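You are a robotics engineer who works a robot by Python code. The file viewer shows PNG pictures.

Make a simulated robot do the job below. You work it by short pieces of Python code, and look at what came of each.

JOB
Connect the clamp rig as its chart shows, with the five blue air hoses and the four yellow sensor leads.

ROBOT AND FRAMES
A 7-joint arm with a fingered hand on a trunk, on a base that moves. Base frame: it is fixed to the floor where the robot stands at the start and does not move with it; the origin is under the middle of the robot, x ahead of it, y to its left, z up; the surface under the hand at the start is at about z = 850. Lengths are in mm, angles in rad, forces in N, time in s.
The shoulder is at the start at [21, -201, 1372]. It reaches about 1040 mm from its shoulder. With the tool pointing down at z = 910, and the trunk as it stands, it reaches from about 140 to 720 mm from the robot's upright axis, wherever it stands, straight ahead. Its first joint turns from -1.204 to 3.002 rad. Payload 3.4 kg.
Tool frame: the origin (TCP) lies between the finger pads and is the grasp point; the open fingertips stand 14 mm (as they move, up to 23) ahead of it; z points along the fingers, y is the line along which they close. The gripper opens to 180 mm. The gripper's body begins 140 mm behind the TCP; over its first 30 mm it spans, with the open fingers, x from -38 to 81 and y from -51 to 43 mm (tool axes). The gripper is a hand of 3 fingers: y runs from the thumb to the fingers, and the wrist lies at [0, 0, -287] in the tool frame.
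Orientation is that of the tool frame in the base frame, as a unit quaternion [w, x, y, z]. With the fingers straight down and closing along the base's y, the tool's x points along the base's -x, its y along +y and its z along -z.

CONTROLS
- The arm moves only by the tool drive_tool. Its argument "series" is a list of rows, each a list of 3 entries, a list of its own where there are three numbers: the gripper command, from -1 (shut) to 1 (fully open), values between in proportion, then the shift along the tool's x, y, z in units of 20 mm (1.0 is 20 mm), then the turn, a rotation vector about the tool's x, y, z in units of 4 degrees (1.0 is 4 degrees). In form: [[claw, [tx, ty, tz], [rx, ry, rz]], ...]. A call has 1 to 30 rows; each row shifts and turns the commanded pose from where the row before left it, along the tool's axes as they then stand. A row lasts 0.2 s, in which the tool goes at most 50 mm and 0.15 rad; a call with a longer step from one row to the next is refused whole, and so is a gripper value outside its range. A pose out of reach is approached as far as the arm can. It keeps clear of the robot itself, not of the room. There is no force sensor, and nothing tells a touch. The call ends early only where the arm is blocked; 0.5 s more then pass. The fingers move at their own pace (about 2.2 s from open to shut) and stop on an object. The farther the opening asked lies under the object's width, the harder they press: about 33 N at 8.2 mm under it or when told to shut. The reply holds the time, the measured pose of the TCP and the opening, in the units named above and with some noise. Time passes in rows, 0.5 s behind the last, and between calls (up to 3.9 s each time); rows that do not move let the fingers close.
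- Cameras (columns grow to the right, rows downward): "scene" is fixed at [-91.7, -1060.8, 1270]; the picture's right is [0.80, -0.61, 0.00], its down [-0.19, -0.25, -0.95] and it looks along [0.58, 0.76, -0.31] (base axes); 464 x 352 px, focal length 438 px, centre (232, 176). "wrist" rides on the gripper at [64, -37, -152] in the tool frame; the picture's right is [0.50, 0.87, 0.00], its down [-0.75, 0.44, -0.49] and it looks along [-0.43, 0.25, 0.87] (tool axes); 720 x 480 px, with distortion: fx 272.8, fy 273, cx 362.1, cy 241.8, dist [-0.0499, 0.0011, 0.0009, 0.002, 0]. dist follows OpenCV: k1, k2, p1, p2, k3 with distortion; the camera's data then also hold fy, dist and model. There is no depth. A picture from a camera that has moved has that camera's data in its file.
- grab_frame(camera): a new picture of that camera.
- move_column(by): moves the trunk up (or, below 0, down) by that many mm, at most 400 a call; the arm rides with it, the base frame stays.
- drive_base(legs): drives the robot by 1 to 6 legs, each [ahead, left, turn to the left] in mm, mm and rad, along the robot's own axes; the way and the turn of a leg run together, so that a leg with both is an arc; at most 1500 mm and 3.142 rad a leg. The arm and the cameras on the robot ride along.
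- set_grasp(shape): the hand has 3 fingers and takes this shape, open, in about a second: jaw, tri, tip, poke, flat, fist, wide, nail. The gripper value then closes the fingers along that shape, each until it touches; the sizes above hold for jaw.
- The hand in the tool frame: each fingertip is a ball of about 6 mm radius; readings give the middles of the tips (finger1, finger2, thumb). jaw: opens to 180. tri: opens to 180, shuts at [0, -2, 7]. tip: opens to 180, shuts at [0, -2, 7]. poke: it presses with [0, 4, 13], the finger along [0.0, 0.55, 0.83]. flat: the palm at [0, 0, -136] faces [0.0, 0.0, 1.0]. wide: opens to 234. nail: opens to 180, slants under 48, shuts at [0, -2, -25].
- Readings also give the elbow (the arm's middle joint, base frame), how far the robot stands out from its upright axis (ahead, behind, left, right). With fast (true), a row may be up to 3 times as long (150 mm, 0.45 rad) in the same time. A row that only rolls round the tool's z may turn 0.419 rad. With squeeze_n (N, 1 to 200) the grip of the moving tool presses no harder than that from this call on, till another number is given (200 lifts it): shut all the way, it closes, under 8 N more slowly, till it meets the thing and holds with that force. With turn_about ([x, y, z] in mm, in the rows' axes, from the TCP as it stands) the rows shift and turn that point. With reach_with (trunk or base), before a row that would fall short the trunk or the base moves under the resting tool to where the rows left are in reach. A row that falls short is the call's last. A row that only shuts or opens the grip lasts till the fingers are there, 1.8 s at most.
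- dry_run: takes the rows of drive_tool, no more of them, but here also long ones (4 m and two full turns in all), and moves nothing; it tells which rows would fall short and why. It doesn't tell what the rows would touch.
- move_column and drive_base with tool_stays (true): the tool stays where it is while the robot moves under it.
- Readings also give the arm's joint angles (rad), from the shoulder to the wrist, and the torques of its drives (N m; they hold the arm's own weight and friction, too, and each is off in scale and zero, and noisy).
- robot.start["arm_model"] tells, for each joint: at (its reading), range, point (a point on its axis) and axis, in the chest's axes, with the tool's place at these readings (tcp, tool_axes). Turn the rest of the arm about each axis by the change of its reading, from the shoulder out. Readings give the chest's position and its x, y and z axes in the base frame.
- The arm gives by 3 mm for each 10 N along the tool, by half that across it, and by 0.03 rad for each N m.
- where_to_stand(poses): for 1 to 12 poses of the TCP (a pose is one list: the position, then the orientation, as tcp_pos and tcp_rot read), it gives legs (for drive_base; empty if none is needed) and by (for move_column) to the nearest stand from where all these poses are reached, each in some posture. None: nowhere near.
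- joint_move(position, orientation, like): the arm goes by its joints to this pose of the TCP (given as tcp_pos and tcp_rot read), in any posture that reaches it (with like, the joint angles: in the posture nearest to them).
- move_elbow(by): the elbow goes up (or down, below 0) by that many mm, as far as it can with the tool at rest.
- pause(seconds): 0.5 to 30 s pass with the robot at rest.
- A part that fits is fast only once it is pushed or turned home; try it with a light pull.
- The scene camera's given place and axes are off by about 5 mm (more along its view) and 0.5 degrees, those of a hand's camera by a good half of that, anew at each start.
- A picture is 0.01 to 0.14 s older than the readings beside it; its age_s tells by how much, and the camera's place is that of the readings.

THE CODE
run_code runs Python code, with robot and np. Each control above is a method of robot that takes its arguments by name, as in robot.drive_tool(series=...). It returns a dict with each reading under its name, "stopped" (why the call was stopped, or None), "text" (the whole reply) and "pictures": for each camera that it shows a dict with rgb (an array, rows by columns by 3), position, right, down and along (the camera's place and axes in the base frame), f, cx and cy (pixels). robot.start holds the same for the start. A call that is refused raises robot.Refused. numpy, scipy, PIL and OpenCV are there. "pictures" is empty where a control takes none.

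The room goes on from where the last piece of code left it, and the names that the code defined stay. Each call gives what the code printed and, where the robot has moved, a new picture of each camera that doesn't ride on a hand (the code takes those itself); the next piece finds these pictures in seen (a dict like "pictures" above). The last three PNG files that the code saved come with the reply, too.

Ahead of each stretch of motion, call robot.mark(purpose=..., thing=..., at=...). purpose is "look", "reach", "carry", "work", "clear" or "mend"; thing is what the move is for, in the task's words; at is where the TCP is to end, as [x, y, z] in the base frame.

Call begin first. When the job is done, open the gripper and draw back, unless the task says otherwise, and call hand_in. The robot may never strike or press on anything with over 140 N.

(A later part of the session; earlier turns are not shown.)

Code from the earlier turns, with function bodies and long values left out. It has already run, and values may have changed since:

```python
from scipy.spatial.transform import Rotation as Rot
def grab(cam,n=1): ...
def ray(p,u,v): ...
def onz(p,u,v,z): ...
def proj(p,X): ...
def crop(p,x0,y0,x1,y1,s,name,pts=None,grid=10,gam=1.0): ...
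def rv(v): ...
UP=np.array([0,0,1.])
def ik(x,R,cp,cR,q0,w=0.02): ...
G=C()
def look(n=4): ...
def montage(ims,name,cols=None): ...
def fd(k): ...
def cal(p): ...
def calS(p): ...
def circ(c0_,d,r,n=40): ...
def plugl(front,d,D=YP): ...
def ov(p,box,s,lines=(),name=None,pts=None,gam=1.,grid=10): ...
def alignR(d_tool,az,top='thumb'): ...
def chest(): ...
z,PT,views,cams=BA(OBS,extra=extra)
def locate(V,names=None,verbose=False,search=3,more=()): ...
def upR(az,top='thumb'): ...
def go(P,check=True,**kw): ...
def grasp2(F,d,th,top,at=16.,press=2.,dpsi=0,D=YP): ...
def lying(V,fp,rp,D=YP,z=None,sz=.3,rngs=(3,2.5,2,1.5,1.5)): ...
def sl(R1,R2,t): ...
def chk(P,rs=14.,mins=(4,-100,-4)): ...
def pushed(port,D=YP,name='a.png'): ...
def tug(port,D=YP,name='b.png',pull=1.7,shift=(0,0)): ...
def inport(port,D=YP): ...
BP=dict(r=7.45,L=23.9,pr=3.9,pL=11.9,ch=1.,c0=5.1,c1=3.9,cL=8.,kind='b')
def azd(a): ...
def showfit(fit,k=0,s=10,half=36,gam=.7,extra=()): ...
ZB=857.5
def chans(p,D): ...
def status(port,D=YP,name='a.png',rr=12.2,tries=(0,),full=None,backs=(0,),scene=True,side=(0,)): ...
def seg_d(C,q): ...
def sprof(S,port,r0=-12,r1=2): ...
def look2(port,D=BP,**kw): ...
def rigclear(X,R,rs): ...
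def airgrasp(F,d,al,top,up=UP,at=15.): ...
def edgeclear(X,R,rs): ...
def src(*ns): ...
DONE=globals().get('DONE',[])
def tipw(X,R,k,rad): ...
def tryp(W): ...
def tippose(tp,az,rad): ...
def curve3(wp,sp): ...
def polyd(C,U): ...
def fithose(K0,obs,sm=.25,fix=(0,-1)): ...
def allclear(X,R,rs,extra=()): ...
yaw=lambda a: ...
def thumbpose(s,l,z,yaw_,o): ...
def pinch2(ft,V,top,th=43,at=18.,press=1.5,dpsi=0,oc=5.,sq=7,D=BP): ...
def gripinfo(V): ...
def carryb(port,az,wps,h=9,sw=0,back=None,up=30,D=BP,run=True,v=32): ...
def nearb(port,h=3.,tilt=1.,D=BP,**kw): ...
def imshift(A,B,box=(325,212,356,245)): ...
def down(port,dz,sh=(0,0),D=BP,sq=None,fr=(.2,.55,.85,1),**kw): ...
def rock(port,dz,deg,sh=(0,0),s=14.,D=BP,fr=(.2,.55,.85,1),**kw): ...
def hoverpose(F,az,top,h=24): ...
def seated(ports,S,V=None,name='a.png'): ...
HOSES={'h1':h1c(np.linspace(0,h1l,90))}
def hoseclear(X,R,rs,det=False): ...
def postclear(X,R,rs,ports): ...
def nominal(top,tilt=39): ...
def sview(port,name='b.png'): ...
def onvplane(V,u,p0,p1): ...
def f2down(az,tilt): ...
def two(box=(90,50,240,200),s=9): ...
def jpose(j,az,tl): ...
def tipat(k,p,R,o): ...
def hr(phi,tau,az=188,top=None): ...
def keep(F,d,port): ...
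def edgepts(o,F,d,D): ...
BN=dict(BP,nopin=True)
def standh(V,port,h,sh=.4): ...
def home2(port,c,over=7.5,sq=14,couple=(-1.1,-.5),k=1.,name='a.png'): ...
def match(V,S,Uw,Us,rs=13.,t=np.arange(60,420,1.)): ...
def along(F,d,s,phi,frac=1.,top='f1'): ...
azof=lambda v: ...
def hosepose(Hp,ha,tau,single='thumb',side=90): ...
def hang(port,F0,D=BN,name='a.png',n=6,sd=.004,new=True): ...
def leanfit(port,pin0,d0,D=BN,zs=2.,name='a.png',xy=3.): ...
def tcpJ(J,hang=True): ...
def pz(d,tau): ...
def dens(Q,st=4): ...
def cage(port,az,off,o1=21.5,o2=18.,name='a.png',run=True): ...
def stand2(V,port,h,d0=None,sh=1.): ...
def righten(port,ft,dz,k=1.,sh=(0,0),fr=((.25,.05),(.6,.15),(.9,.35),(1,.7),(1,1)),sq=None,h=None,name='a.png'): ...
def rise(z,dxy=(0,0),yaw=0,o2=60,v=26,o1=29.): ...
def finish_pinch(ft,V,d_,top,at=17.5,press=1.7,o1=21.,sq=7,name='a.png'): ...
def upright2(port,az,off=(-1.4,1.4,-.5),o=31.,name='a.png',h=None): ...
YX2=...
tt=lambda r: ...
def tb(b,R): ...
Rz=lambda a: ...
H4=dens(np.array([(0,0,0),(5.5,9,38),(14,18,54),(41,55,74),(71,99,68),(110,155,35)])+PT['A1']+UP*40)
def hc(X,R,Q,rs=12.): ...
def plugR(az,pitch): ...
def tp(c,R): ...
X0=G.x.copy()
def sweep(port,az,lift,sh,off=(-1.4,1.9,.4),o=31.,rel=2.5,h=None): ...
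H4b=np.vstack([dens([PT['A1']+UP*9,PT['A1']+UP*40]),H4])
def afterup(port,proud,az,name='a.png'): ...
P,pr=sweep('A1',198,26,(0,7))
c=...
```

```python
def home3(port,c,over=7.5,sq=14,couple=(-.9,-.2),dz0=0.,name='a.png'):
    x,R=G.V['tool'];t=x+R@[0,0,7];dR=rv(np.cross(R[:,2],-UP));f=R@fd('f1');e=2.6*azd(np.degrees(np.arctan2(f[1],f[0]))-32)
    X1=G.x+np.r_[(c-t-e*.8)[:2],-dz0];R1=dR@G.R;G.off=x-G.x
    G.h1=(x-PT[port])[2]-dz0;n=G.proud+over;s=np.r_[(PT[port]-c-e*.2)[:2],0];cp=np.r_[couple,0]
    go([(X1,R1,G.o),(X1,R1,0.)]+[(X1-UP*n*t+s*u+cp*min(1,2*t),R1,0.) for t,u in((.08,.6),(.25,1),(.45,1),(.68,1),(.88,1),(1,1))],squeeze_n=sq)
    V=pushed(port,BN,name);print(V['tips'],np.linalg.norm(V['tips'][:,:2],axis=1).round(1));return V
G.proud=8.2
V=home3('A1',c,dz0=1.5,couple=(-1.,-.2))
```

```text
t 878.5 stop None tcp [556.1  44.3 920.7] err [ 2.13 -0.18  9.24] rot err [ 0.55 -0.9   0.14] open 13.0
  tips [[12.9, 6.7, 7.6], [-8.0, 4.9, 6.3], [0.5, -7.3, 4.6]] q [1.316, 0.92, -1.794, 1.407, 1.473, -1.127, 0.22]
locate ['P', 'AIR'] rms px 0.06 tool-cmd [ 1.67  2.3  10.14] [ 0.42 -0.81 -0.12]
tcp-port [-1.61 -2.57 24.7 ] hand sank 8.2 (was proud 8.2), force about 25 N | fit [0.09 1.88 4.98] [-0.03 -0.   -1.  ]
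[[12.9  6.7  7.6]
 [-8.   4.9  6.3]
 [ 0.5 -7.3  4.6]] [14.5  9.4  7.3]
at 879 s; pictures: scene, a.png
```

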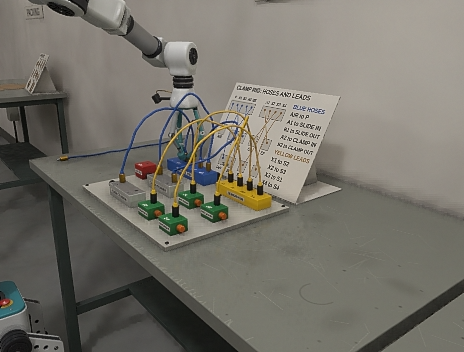

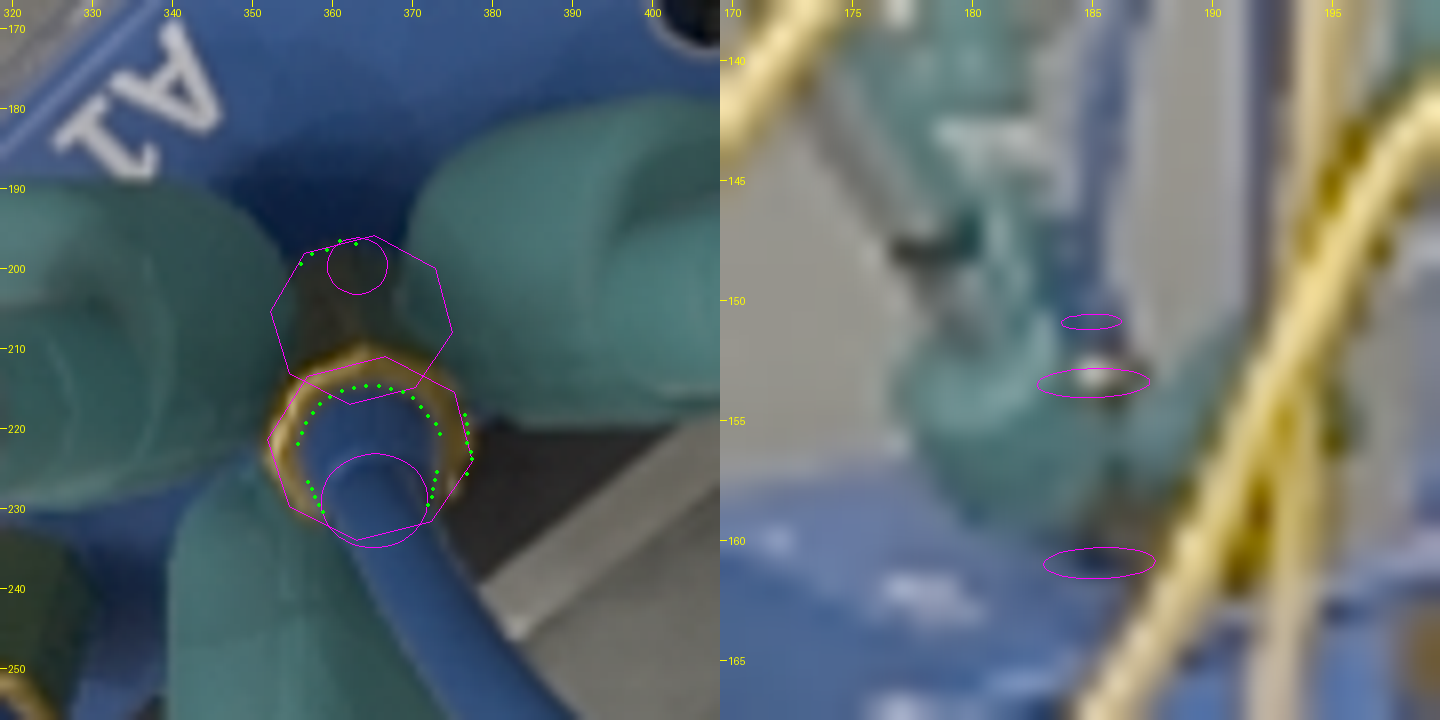

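```python
X0=G.x.copy()
go([(X0+np.array(a),G.R,0.) for a in((.4,-.5,-.8),(.6,-.9,-1.9),(-.2,-.9,-3.),(-.7,-.3,-4.),(-.4,-.3,-4.6),(-.4,-.3,-4.6))])
V=pushed('A1',BN);print(V['tips'])
```

```text
t 880.1 stop None tcp [556.4  44.2 915.6] err [2.83 0.02 8.74] rot err [ 0.55 -0.9  -0.02] open 13.4
  tips [[12.9, 7.5, 6.5], [-8.0, 4.9, 6.3], [0.5, -7.3, 4.6]] q [1.309, 0.918, -1.794, 1.403, 1.47, -1.121, 0.22]
locate ['P', 'AIR'] rms px 0.05 tool-cmd [ 1.52  2.08 10.55] [ 0.58 -0.96 -0.17]
tcp-port [-2.16 -3.09 20.51] hand sank 12.4 (was proud 8.2), force about 26 N | fit [-0.05  0.7   0.52] [-0.02 -0.01 -1.  ]
[[12.9  7.5  6.5]
 [-8.   4.9  6.3]
 [ 0.5 -7.3  4.6]]
at 880 s; pictures: scene, a.png
```

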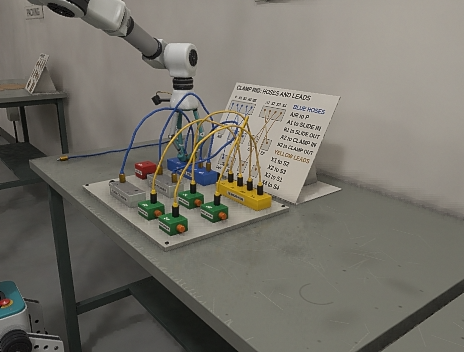

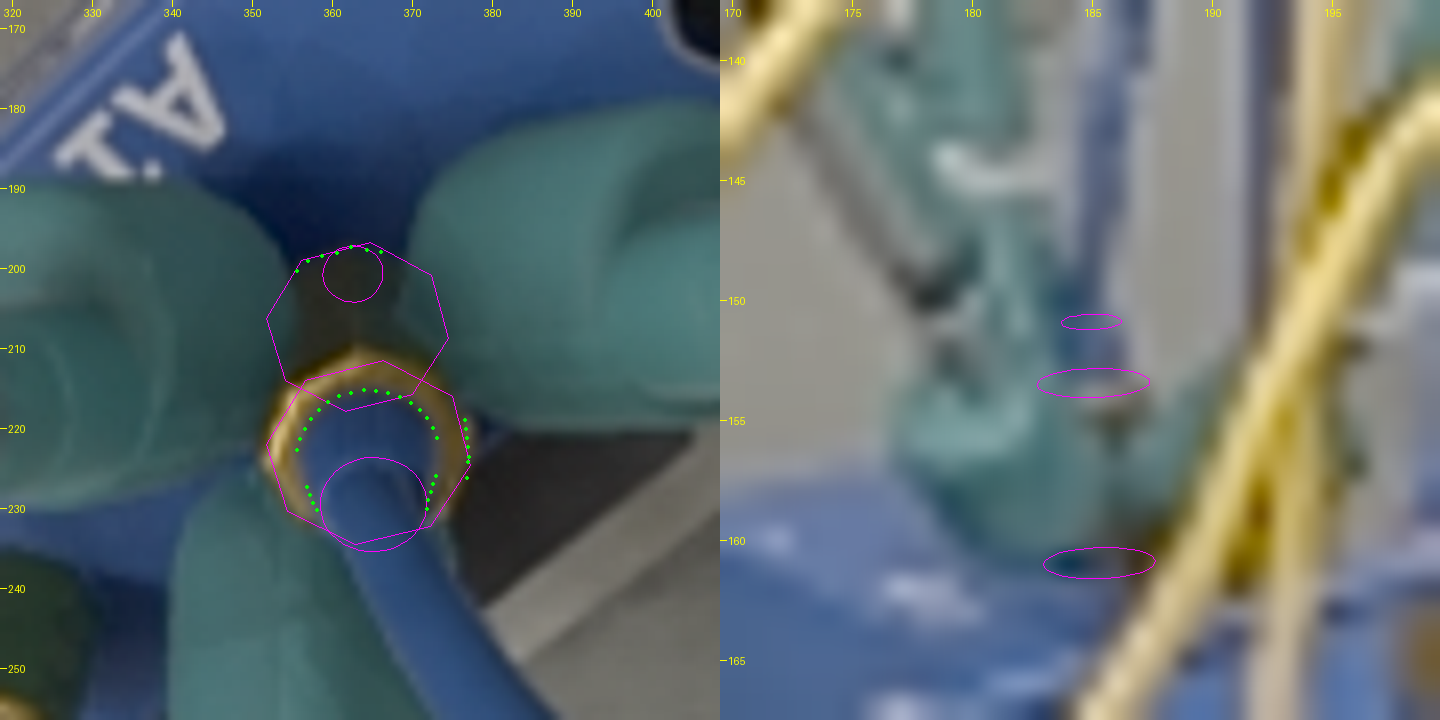

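```python
V0=V;X0=G.x.copy()
go([(X0+np.array(a),G.R,0.) for a in((-.1,0,-.8),(-.2,0,-1.7),(-.2,0,-2.2),(-.2,0,-2.2))])
V=pushed('A1',BN);print(V['tips'],V['tool'][0]-V0['tool'][0])
montage([crop(v,330,180,395,245,10,None,gam=.6) for v in(V0,V)],'b.png')
```

```text
t 881.5 stop None tcp [556.3  45.  913.3] err [2.93 0.82 8.64] rot err [ 0.55 -0.9  -0.02] open 14.2
  tips [[12.9, 7.5, 6.5], [-7.5, 4.5, 5.5], [-0.2, -7.9, 5.1]] q [1.304, 0.915, -1.792, 1.395, 1.471, -1.115, 0.213]
locate ['P', 'AIR'] rms px 0.06 tool-cmd [ 2.05  1.59 10.25] [ 0.55 -0.84 -0.16]
tcp-port [-1.83 -3.59 18.01] hand sank 14.9 (was proud 8.2), force about 25 N | fit [-0.04  0.49 -0.36] [-0.03  0.01 -1.  ]
[[12.9  7.5  6.5]
 [-7.5  4.5  5.5]
 [-0.2 -7.9  5.1]] [ 0.33 -0.5  -2.5 ]
at 882 s; pictures: scene, a.png, b.png
```

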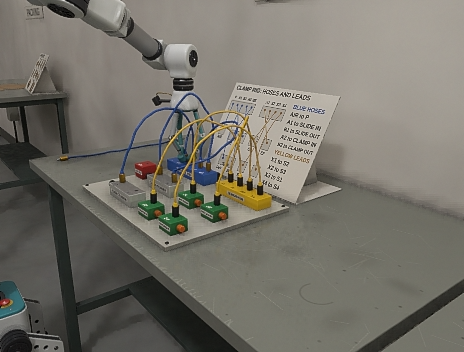

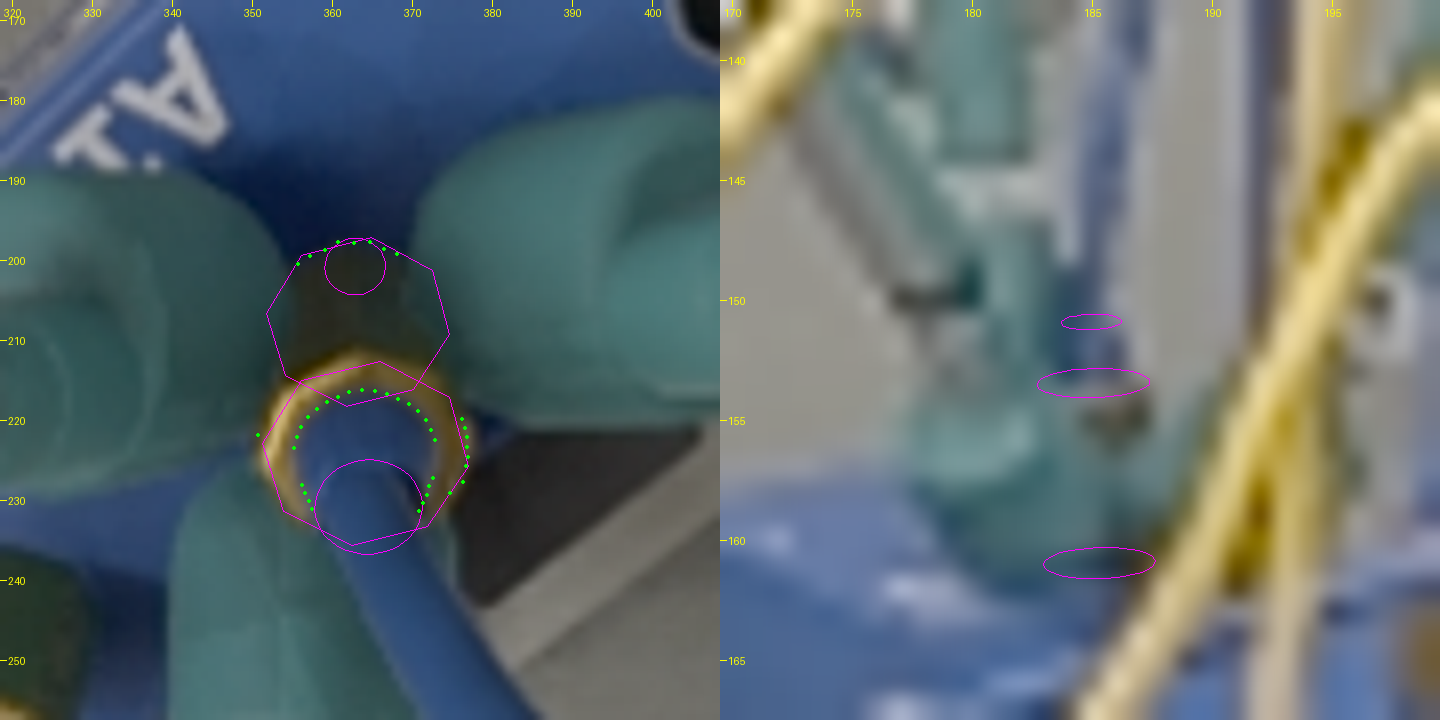

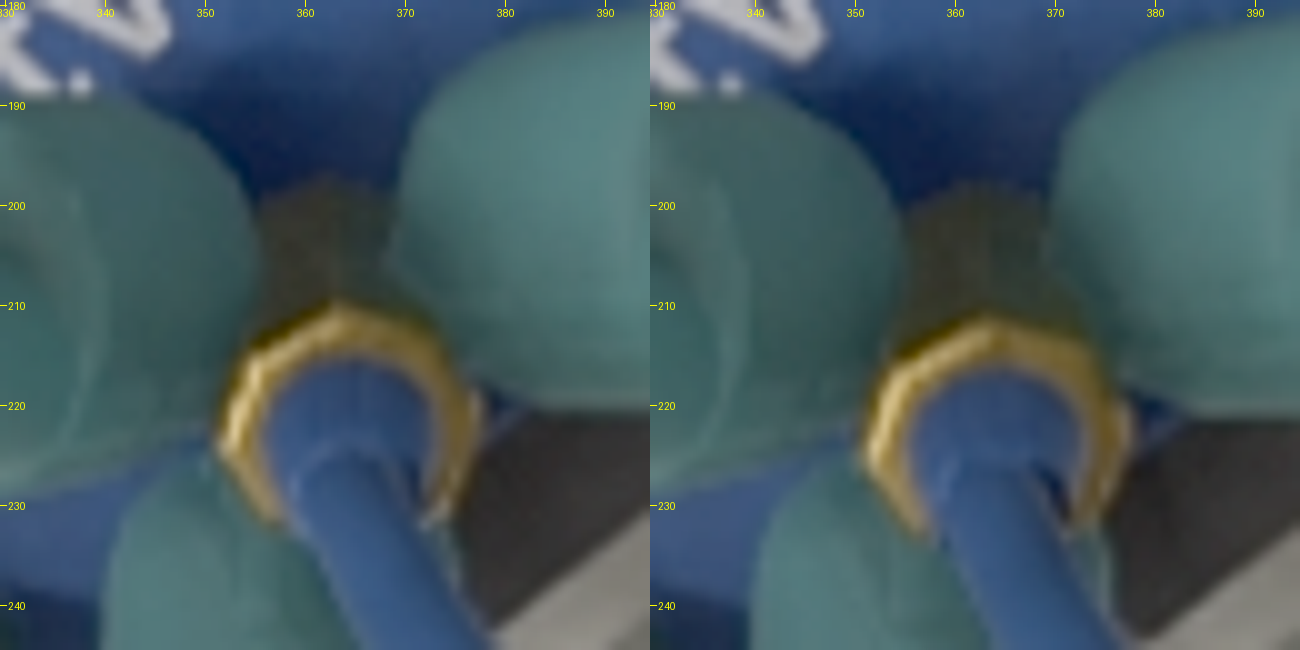

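```python
G.off=np.array([-1.2,2.,.8])
tug('A1',BN,pull=1.6,shift=(4.,2.0))
```

```text
t 882.8 stop None tcp [556.7  45.7 915.4] err [-0.67 -0.48 -2.5 ] rot err [ 0.54 -0.33 -0.02] open 12.4
  tips [[11.8, 7.5, 7.2], [-8.6, 5.5, 6.5], [0.4, -8.1, 6.5]] q [1.337, 0.915, -1.826, 1.412, 1.485, -1.124, 0.229]
locate ['P', 'AIR'] rms px 0.06 tool-cmd [-1.51  0.22 -0.9 ] [ 0.34 -0.3  -0.17]
tcp-port [-1.39 -2.95 20.1 ] hand sank 12.8 (was proud 8.2), force about -6 N | fit [-0.    0.72  0.13] [-0.03  0.   -1.  ]
rose by 2.1 under the pull
at 883 s; pictures: scene, b.png
```

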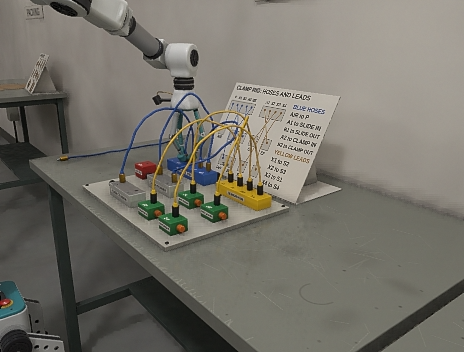

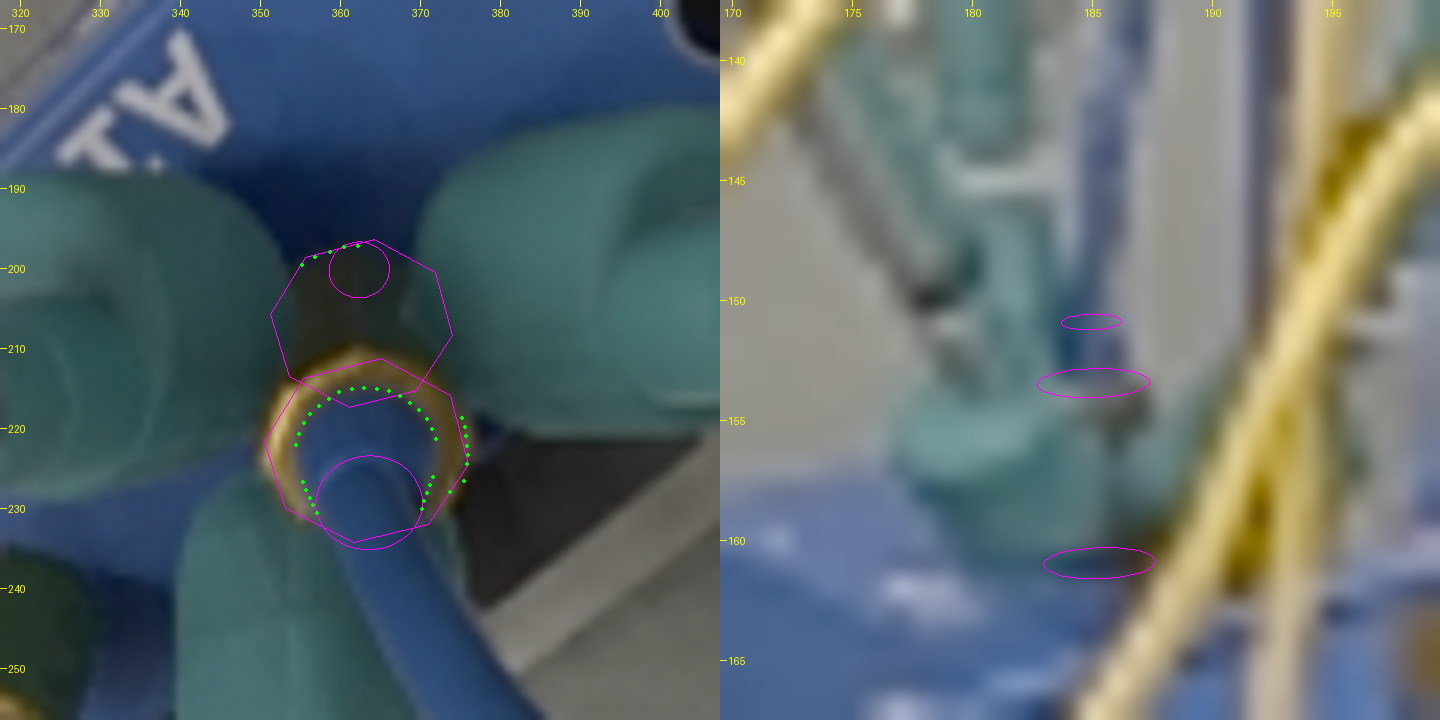

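```python
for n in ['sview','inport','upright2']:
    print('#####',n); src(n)
DONE.append('A1')
P=rise(1060,(3,8),0,o2=29)
for x,R,o in P: print(x.round(),hoseclear(x,R,22.))
V,S=two(box=(70,40,260,200),s=7)
```

```text
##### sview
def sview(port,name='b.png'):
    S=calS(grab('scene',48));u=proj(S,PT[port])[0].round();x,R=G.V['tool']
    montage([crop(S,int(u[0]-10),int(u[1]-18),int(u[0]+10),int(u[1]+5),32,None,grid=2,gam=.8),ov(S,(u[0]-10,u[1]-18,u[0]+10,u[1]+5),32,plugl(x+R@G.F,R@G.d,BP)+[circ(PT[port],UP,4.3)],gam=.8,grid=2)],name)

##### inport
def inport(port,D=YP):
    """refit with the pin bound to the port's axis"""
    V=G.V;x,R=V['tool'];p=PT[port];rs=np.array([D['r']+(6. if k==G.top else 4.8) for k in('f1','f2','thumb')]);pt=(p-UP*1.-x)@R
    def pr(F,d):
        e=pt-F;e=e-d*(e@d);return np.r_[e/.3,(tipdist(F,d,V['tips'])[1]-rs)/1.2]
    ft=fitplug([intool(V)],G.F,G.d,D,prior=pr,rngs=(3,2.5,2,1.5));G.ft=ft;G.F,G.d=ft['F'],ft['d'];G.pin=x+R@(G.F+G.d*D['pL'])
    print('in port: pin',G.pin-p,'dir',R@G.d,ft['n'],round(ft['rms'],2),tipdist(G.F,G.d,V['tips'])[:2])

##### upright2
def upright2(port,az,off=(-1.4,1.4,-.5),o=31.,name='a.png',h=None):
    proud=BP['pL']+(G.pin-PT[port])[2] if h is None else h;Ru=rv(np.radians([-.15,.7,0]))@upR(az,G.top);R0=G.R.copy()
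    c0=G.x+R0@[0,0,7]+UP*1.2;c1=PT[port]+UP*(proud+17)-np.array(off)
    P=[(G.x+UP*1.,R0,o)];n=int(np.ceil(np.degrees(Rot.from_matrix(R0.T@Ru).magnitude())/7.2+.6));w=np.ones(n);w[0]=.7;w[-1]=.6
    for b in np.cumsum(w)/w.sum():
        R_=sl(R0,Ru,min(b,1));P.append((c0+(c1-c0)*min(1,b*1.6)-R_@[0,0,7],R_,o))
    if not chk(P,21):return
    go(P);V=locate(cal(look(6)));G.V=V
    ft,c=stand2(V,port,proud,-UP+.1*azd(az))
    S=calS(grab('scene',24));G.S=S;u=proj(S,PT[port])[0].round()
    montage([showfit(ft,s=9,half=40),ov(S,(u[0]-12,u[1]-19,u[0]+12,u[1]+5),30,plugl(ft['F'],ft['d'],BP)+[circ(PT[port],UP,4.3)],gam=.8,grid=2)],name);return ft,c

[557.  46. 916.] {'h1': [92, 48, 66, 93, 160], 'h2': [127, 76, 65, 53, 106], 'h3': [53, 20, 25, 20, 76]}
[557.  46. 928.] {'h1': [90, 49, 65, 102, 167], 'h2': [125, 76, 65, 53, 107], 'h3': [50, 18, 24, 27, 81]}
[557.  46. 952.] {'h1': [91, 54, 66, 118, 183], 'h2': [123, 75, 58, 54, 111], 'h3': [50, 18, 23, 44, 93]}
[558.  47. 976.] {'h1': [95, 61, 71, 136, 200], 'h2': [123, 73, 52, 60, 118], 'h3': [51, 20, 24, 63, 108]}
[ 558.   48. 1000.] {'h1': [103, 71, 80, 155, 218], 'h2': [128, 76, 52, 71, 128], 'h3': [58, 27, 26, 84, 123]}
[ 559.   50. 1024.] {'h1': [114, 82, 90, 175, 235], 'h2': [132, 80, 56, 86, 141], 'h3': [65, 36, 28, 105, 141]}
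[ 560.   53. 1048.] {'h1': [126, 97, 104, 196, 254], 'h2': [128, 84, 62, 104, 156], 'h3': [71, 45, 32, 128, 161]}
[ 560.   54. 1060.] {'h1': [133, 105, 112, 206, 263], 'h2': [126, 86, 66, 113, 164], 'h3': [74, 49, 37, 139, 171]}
at 883 s; pictures: a.png, b.png
```

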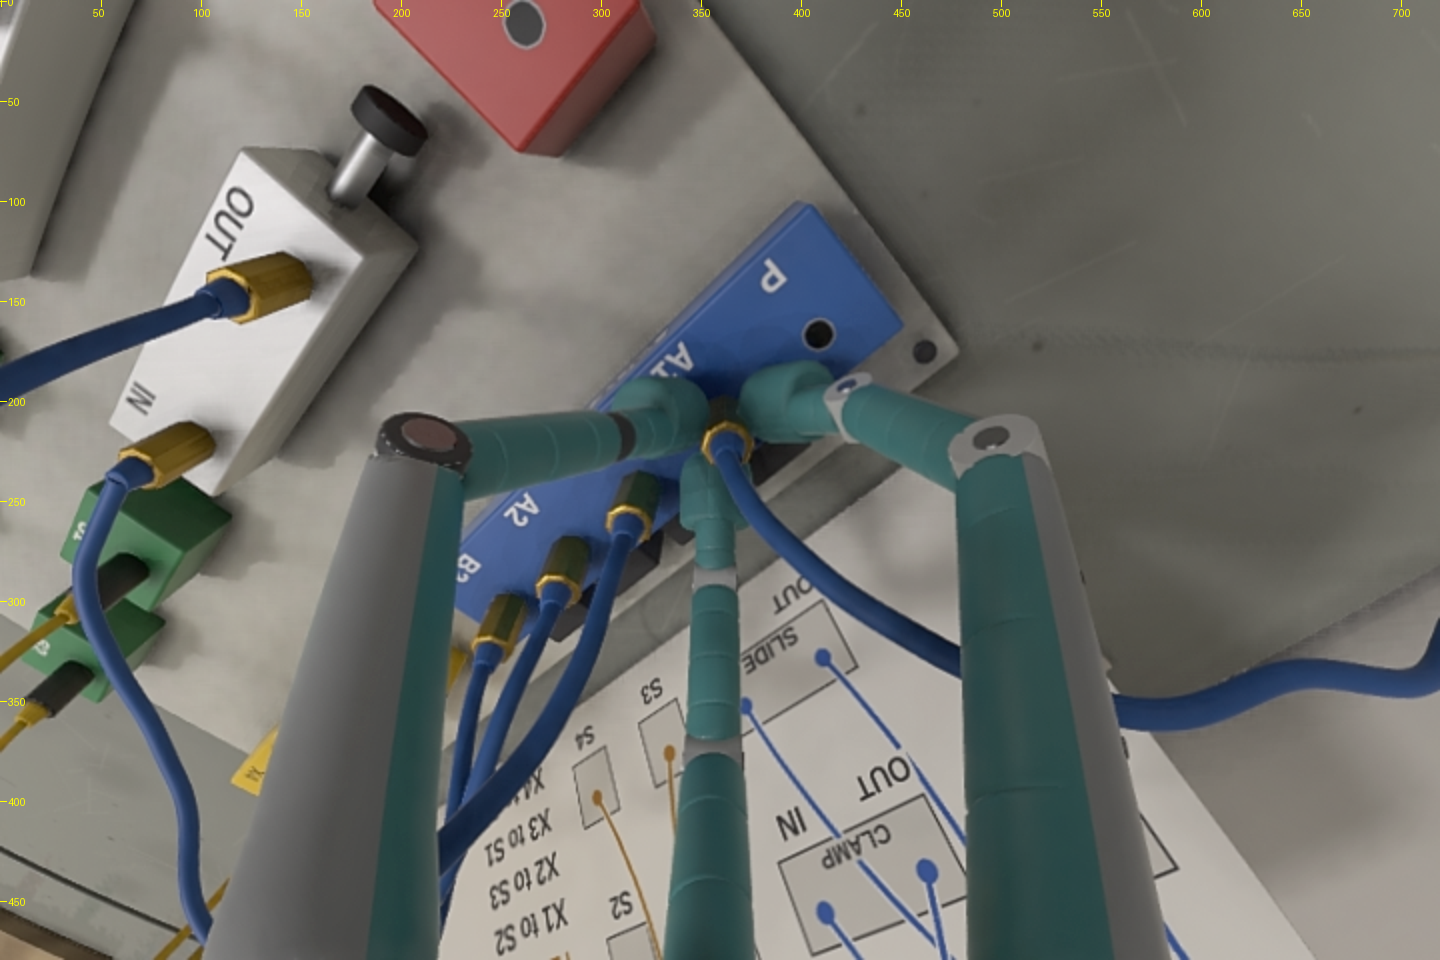

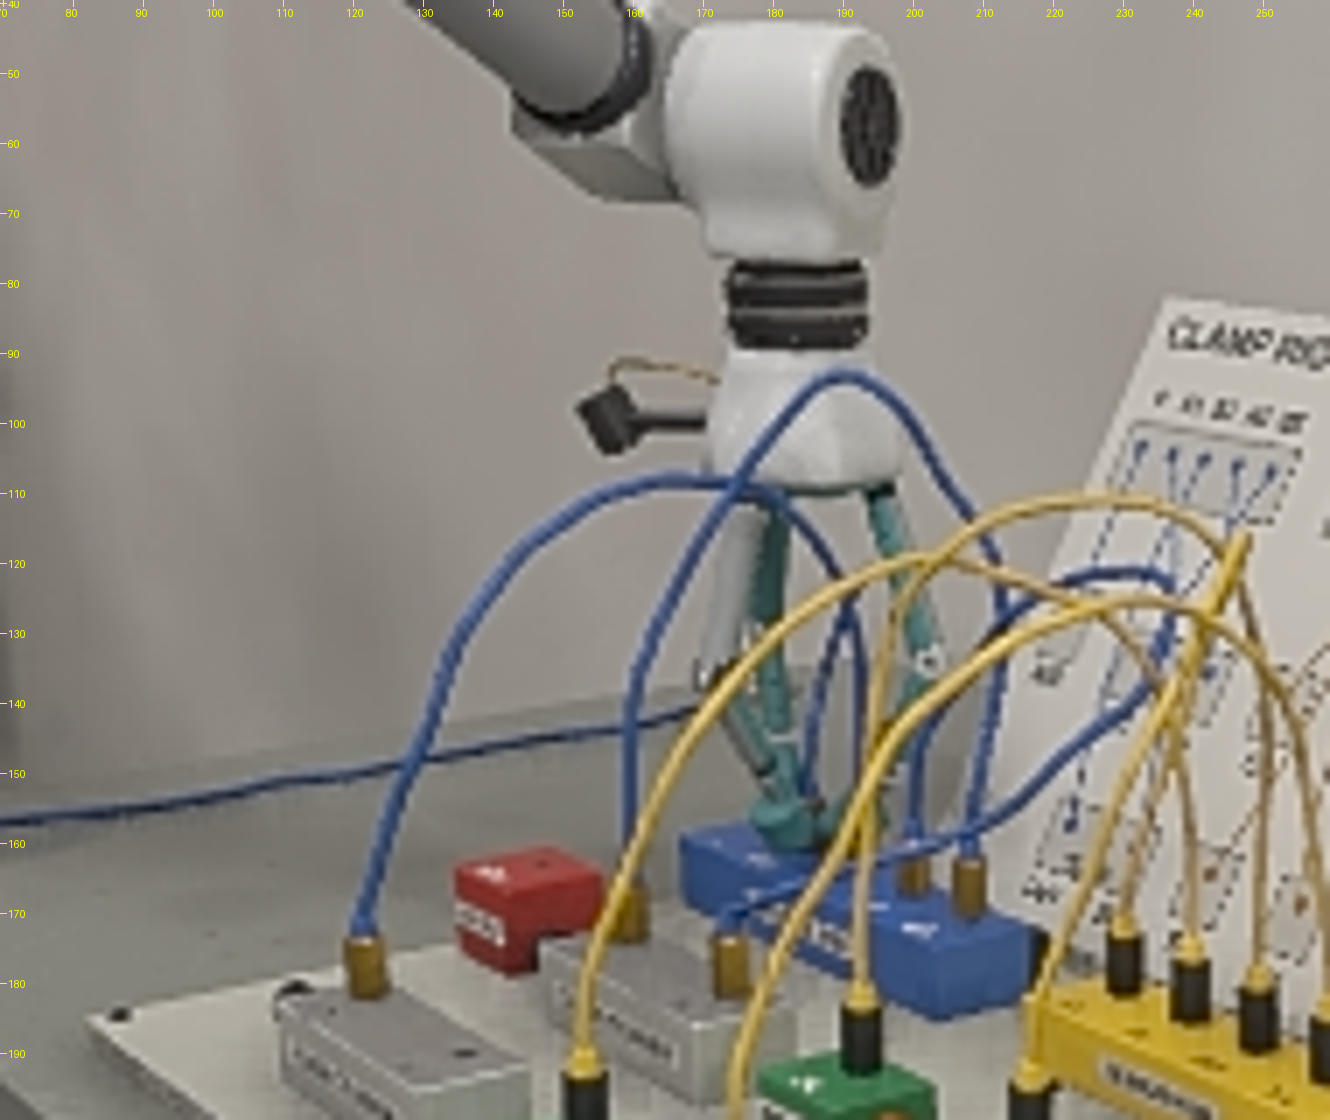

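```python
robot.mark(purpose='clear',thing='fourth blue air hose at A1',at=[560,54,1060])
go(rise(1060,(3,8),0,o2=29),squeeze_n=4)
V,S=two(box=(60,40,260,200),s=7)
```

```text
t 885.0 stop None tcp [ 557.8   53.5 1061.4] err [-2.57 -0.68  1.4 ] rot err [ 0.54 -0.33 -0.02] open 29.6
  tips [[18.0, 10.7, 6.9], [-18.2, 9.0, 6.5], [-0.8, -20.2, 6.6]] q [1.527, 1.012, -1.728, 1.585, 1.541, -1.382, 0.271]
at 885 s; pictures: scene, a.png, b.png
```

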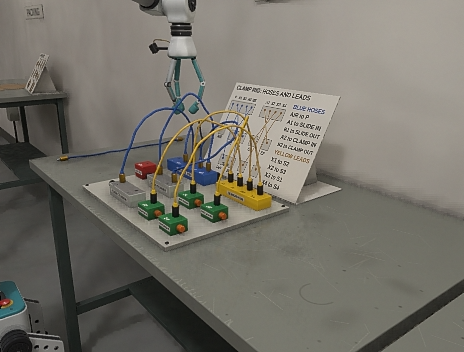

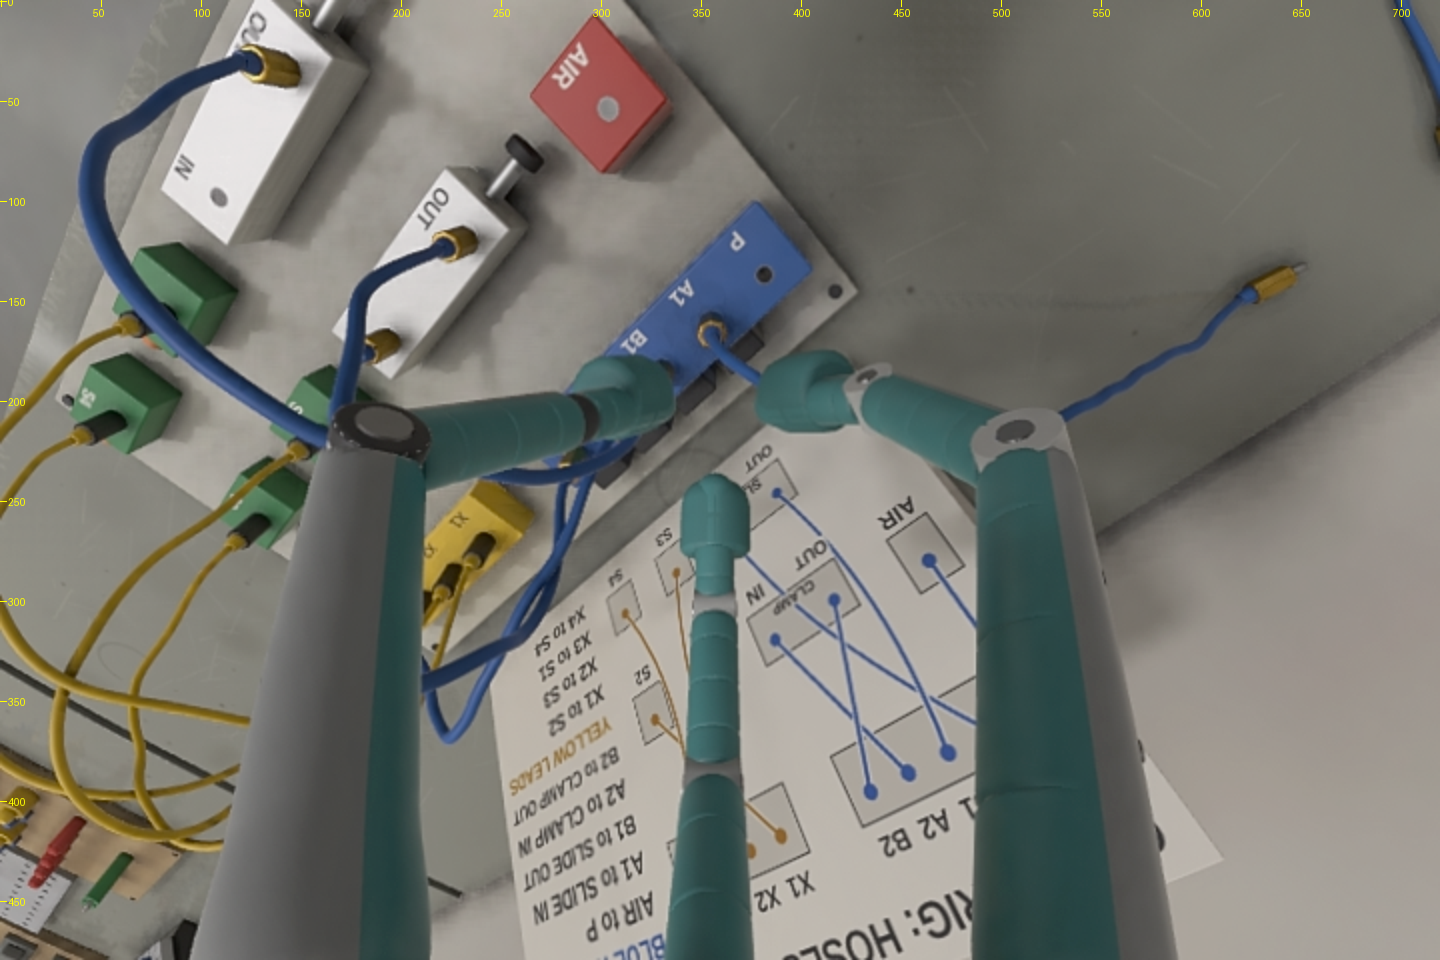

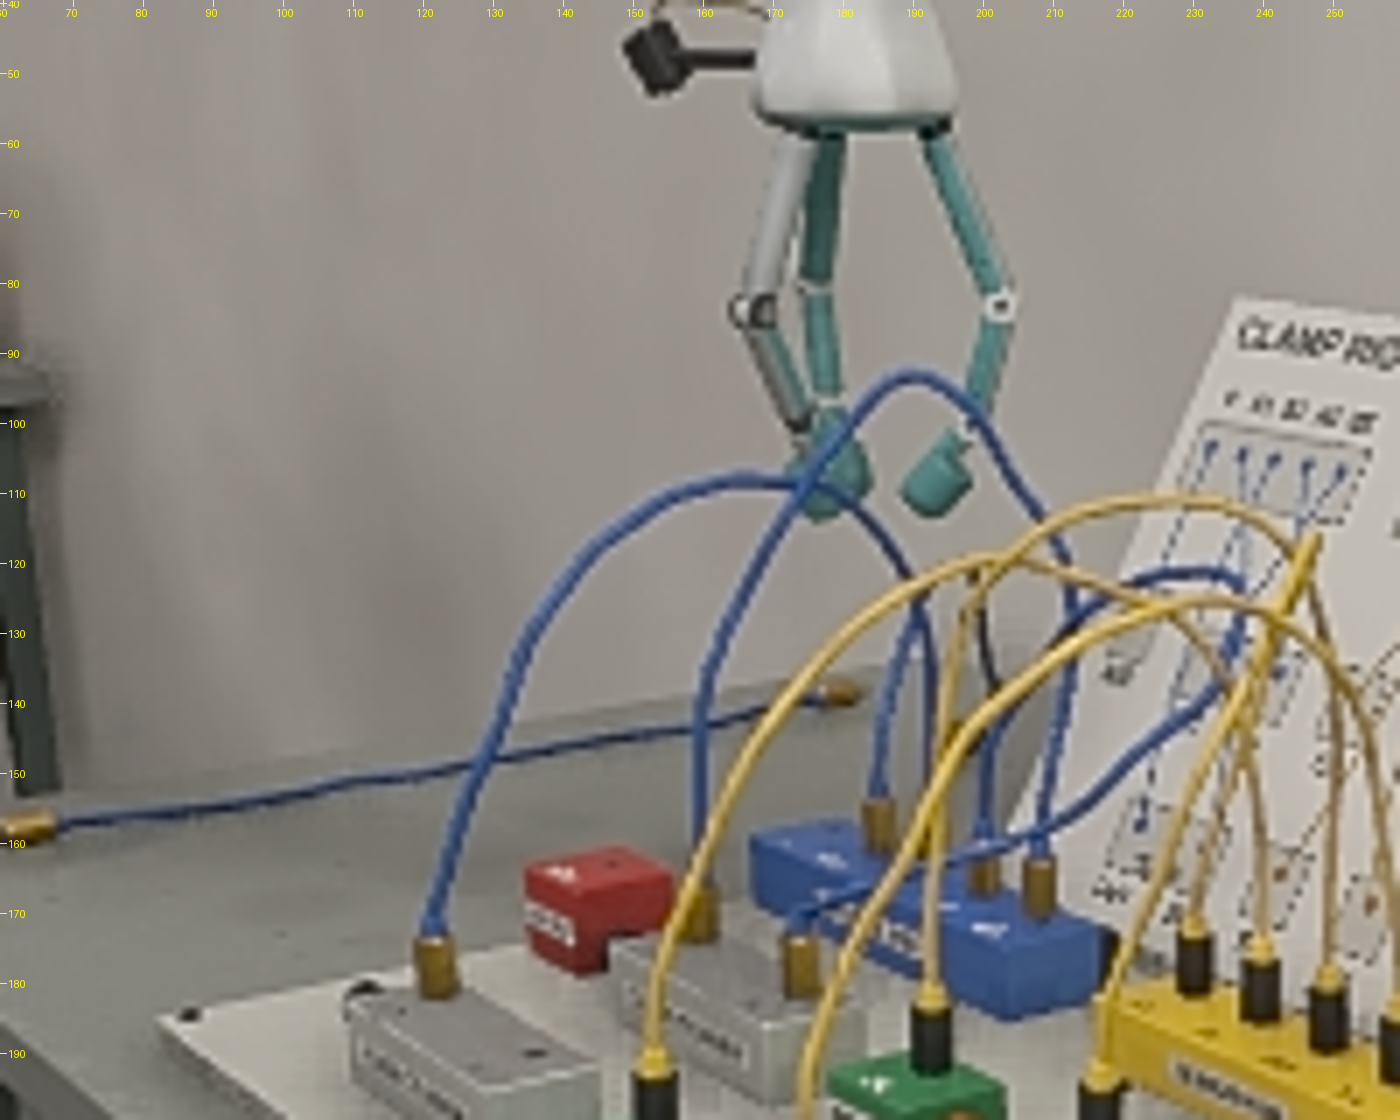

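```python
V=locate(cal(look(8)));G.V=V
f=lying(V,(647,136),(625,147),BP,ZB,sz=.05)
G.f4=f
montage([showfit(f,s=10,half=40),crop(V,500,100,680,240,6,None,grid=10,gam=.8)],'a.png')
for u in [(600,167),(575,180),(555,195),(532,207)]: print(u,onz(V,*u,853.5).round())
print(G.R.round(2))
```

```text
locate ['SI', 'P', 'AIR'] rms px 0.15 tool-cmd [-2.07 -0.07  3.3 ] [ 0.54 -0.46 -0.01]
F [784.7  346.92 857.5 ] az 79.9 dz 0.01 sd [0.19 0.22 0.05 0.01 0.01] rms 0.24 [80]
(600, 167) [788. 289. 854.]
(575, 180) [782. 254. 854.]
(555, 195) [785. 223. 854.]
(532, 207) [780. 190. 854.]
[[-0.31  0.95 -0.01]
 [ 0.95  0.31 -0.01]
 [-0.   -0.02 -1.  ]]
at 885 s; pictures: none, as the robot has not moved
```

```python
Xg,Rg=grasp2(np.array([700,300,ZB]),azd(12),43,'f1',15,0,0,BP);Ff=(np.array([700,300,ZB])-Xg)@Rg;df=azd(12)@Rg
print(Ff,df)
print(YX2[::8].round().tolist())
HOSES['y3']=YX2
cp,cR=chest();q0=np.array(G.last['joint angles'])
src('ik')
qq=q0.copy()
for phi in list(range(80,261,15)):
    Ri=alignR(df,phi,'f1');Xi=PT['SI']+UP*2-Ri@(Ff+df*BP['pL'])
    Ru=upR(phi,'f1');Xu=PT['SI']+UP*32
    qq,e,ea,Pp=ik(Xi,Ri,cp,cR,qq,w=.3);qu,eu,eau,_=ik(Xu,Ru,cp,cR,qq,w=.3)
    hs=hoseclear(Xi,Ri,12.);hu=hoseclear(Xu,Ru,21.)
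    print(phi,'slant q',qq.round(2),round(e,1),round(ea,1),{k:min(v) for k,v in hs.items()},'| up q7 %.2f'%qu[6],round(eu,1),{k:min(v) for k,v in hu.items()})
```

```text
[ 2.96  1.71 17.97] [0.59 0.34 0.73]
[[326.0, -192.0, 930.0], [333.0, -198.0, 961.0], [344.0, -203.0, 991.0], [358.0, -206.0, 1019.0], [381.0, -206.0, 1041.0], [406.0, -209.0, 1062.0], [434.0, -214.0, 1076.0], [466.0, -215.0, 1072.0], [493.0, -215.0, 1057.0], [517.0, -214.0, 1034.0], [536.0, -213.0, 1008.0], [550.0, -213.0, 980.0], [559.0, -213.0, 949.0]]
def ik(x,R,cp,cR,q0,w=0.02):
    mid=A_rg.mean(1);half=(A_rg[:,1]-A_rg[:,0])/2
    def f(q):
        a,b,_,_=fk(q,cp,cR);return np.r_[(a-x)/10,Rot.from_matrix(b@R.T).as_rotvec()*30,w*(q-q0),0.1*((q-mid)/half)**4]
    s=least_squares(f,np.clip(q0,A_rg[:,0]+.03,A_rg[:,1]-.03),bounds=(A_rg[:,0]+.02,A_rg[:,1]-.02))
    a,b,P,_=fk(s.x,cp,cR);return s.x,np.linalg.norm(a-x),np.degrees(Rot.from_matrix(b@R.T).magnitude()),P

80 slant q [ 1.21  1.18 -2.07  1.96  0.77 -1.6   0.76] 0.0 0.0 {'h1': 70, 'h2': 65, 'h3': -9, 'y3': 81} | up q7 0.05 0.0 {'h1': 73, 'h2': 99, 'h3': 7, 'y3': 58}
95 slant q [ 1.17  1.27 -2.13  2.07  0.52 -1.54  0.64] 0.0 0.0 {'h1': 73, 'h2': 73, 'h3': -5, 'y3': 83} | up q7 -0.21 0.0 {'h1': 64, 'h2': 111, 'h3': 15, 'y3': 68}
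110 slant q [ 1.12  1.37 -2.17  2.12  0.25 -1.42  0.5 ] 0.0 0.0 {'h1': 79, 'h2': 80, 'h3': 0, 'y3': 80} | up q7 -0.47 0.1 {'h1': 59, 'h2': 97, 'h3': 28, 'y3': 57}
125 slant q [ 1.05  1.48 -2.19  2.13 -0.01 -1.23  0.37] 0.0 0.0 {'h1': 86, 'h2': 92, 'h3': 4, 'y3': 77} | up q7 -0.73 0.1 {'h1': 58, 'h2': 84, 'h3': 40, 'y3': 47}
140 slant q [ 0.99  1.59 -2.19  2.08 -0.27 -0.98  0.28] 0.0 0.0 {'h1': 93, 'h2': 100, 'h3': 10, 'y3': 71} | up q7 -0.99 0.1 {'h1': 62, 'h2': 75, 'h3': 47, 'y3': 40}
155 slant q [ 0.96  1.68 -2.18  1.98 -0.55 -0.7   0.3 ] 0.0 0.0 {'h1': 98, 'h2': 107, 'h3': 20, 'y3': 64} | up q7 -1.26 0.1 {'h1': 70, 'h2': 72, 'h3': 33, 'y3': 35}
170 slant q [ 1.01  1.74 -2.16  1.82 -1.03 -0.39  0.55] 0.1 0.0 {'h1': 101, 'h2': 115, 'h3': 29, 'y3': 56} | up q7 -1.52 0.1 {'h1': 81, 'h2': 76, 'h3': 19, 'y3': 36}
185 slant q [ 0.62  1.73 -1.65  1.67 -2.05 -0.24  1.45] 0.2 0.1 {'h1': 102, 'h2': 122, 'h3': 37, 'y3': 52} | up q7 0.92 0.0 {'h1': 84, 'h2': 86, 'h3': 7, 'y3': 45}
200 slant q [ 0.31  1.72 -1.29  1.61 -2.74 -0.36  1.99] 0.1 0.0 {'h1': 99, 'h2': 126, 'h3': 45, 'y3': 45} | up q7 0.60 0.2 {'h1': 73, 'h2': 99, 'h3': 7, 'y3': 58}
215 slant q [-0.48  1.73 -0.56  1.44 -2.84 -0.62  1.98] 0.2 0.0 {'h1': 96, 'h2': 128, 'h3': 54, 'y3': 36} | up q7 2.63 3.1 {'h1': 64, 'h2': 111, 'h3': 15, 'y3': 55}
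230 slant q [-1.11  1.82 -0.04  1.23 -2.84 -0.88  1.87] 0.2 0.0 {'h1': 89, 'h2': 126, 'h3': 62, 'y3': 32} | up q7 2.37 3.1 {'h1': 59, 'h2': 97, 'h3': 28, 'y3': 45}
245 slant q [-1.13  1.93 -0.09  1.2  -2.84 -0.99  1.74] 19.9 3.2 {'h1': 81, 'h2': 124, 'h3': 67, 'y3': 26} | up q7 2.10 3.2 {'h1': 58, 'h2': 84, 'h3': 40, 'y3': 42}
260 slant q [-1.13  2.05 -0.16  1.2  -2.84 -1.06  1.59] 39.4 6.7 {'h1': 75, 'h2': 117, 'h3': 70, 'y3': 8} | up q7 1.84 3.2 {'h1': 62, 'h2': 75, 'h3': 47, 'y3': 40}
at 885 s; pictures: none, as the robot has not moved
```

```python
Vo=dict(V);Vo['position']=np.array(V['position'])+np.array([557,48,918.])-V['tool'][0]
Uo=[(365,222),(375,255),(400,287),(440,313),(480,332),(557,356),(600,352),(630,343),(660,338),(700,342),(720,315)]
Un=np.array([(356,170),(365,180),(378,190),(450,212),(532,207),(555,195),(575,180),(600,167),(610,156),(622,148)],float)
t=np.arange(60,520,1.)
for u in Uo:
    d=ray(Vo,*u);Q=np.array(Vo['position'])+t[:,None]*d;e=np.abs(polyd(Un,proj(V,Q)))
    j=e.argmin();print(u,Q[j].round(),e[j].round(1),'scene',proj(S,Q[j])[0].round())
crop(S,175,110,215,160,22,'a.png',grid=5,gam=.7)
```

```text
(365, 222) [573.  41. 883.] 0.0 scene [191. 165.]
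(375, 255) [564.  55. 955.] 0.0 scene [186. 142.]
(400, 287) [572.  60. 977.] 0.1 scene [187. 134.]
(440, 313) [583.  70. 991.] 0.1 scene [188. 129.]
(480, 332) [592.  78. 999.] 0.1 scene [189. 125.]
(557, 356) [ 616.   95. 1005.] 0.1 scene [193. 121.]
(600, 352) [ 632.  108. 1002.] 0.2 scene [195. 121.]
(630, 343) [644. 121. 997.] 0.1 scene [196. 121.]
(660, 338) [654. 132. 996.] 0.2 scene [197. 121.]
(700, 342) [ 659.  143. 1002.] 0.2 scene [196. 119.]
(720, 315) [680. 164. 986.] 0.2 scene [198. 122.]
at 885 s; pictures: a.png
```

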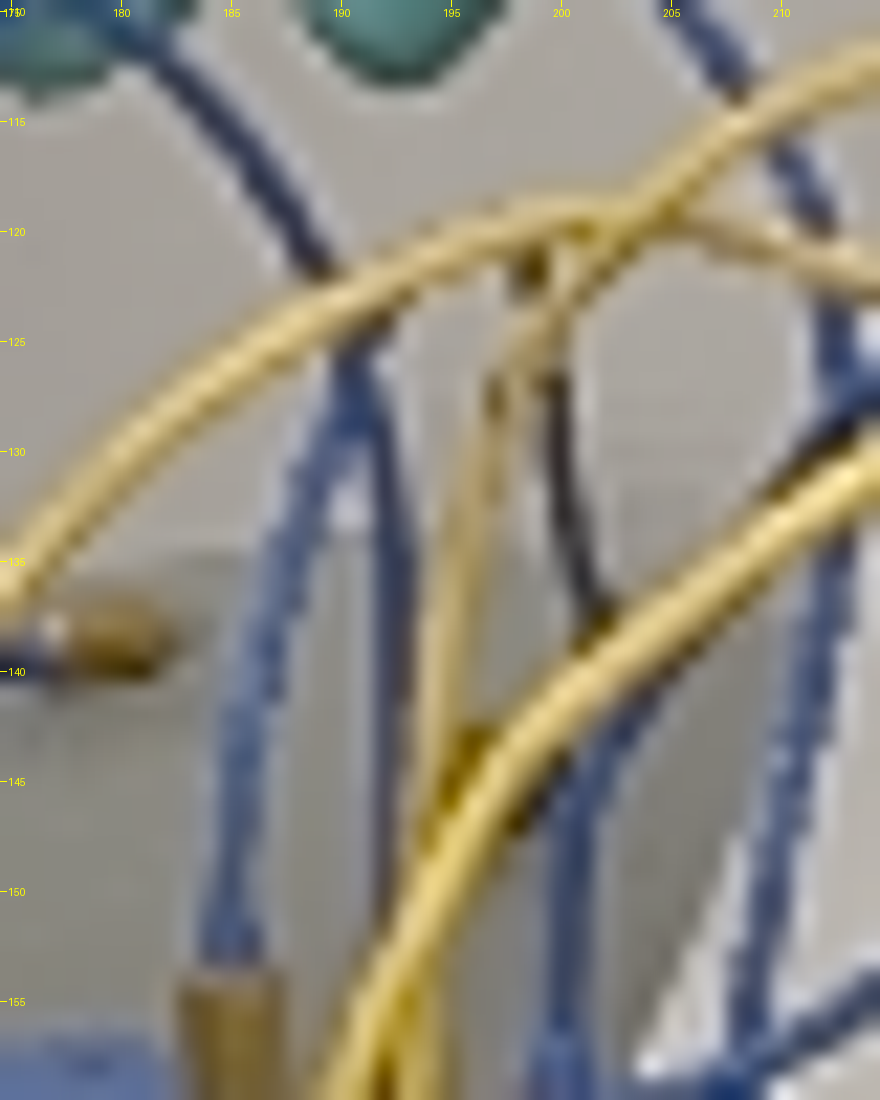

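```python
Us=np.array([(196,120),(198.5,122),(199.5,127),(200,133),(201.5,138),(203,142),(204.5,146)],float)
t=np.arange(60,620,1.)
for u in [(532,207),(545,200),(555,195),(575,180),(600,167),(610,156),(618,150)]:
    d=ray(V,*u);Q=np.array(V['position'])+t[:,None]*d;e=np.abs(polyd(Us,proj(S,Q)));j=e.argmin();print(u,Q[j].round(),e[j].round(1),proj(S,Q[j])[0].round(1))
boot=f['F']-f['d']*31.7;print(boot,proj(S,boot),proj(V,boot))
for z in (860,865,870,880):print(z,onz(V,610,156,z).round(),onz(V,600,167,z+8).round())
```

```text
(532, 207) [678. 158. 987.] 0.7 [199.  121.6]
(545, 200) [682. 170. 985.] 0.0 [197.8 121.4]
(555, 195) [695. 185. 969.] 0.0 [199.1 125. ]
(575, 180) [721. 220. 934.] 0.0 [200.  132.3]
(600, 167) [775. 280. 870.] 0.0 [203.9 144.4]
(610, 156) [783. 305. 853.] 2.7 [202.1 147.2]
(618, 150) [786. 320. 847.] 4.1 [200.7 147.7]
[779.14 315.72 857.03] [[199.76 145.71]] [[619.13 149.53]]
860 [777. 301. 860.] [777. 281. 868.]
865 [773. 298. 865.] [773. 279. 873.]
870 [770. 296. 870.] [769. 276. 878.]
880 [762. 290. 880.] [761. 271. 888.]
at 885 s; pictures: none, as the robot has not moved
```

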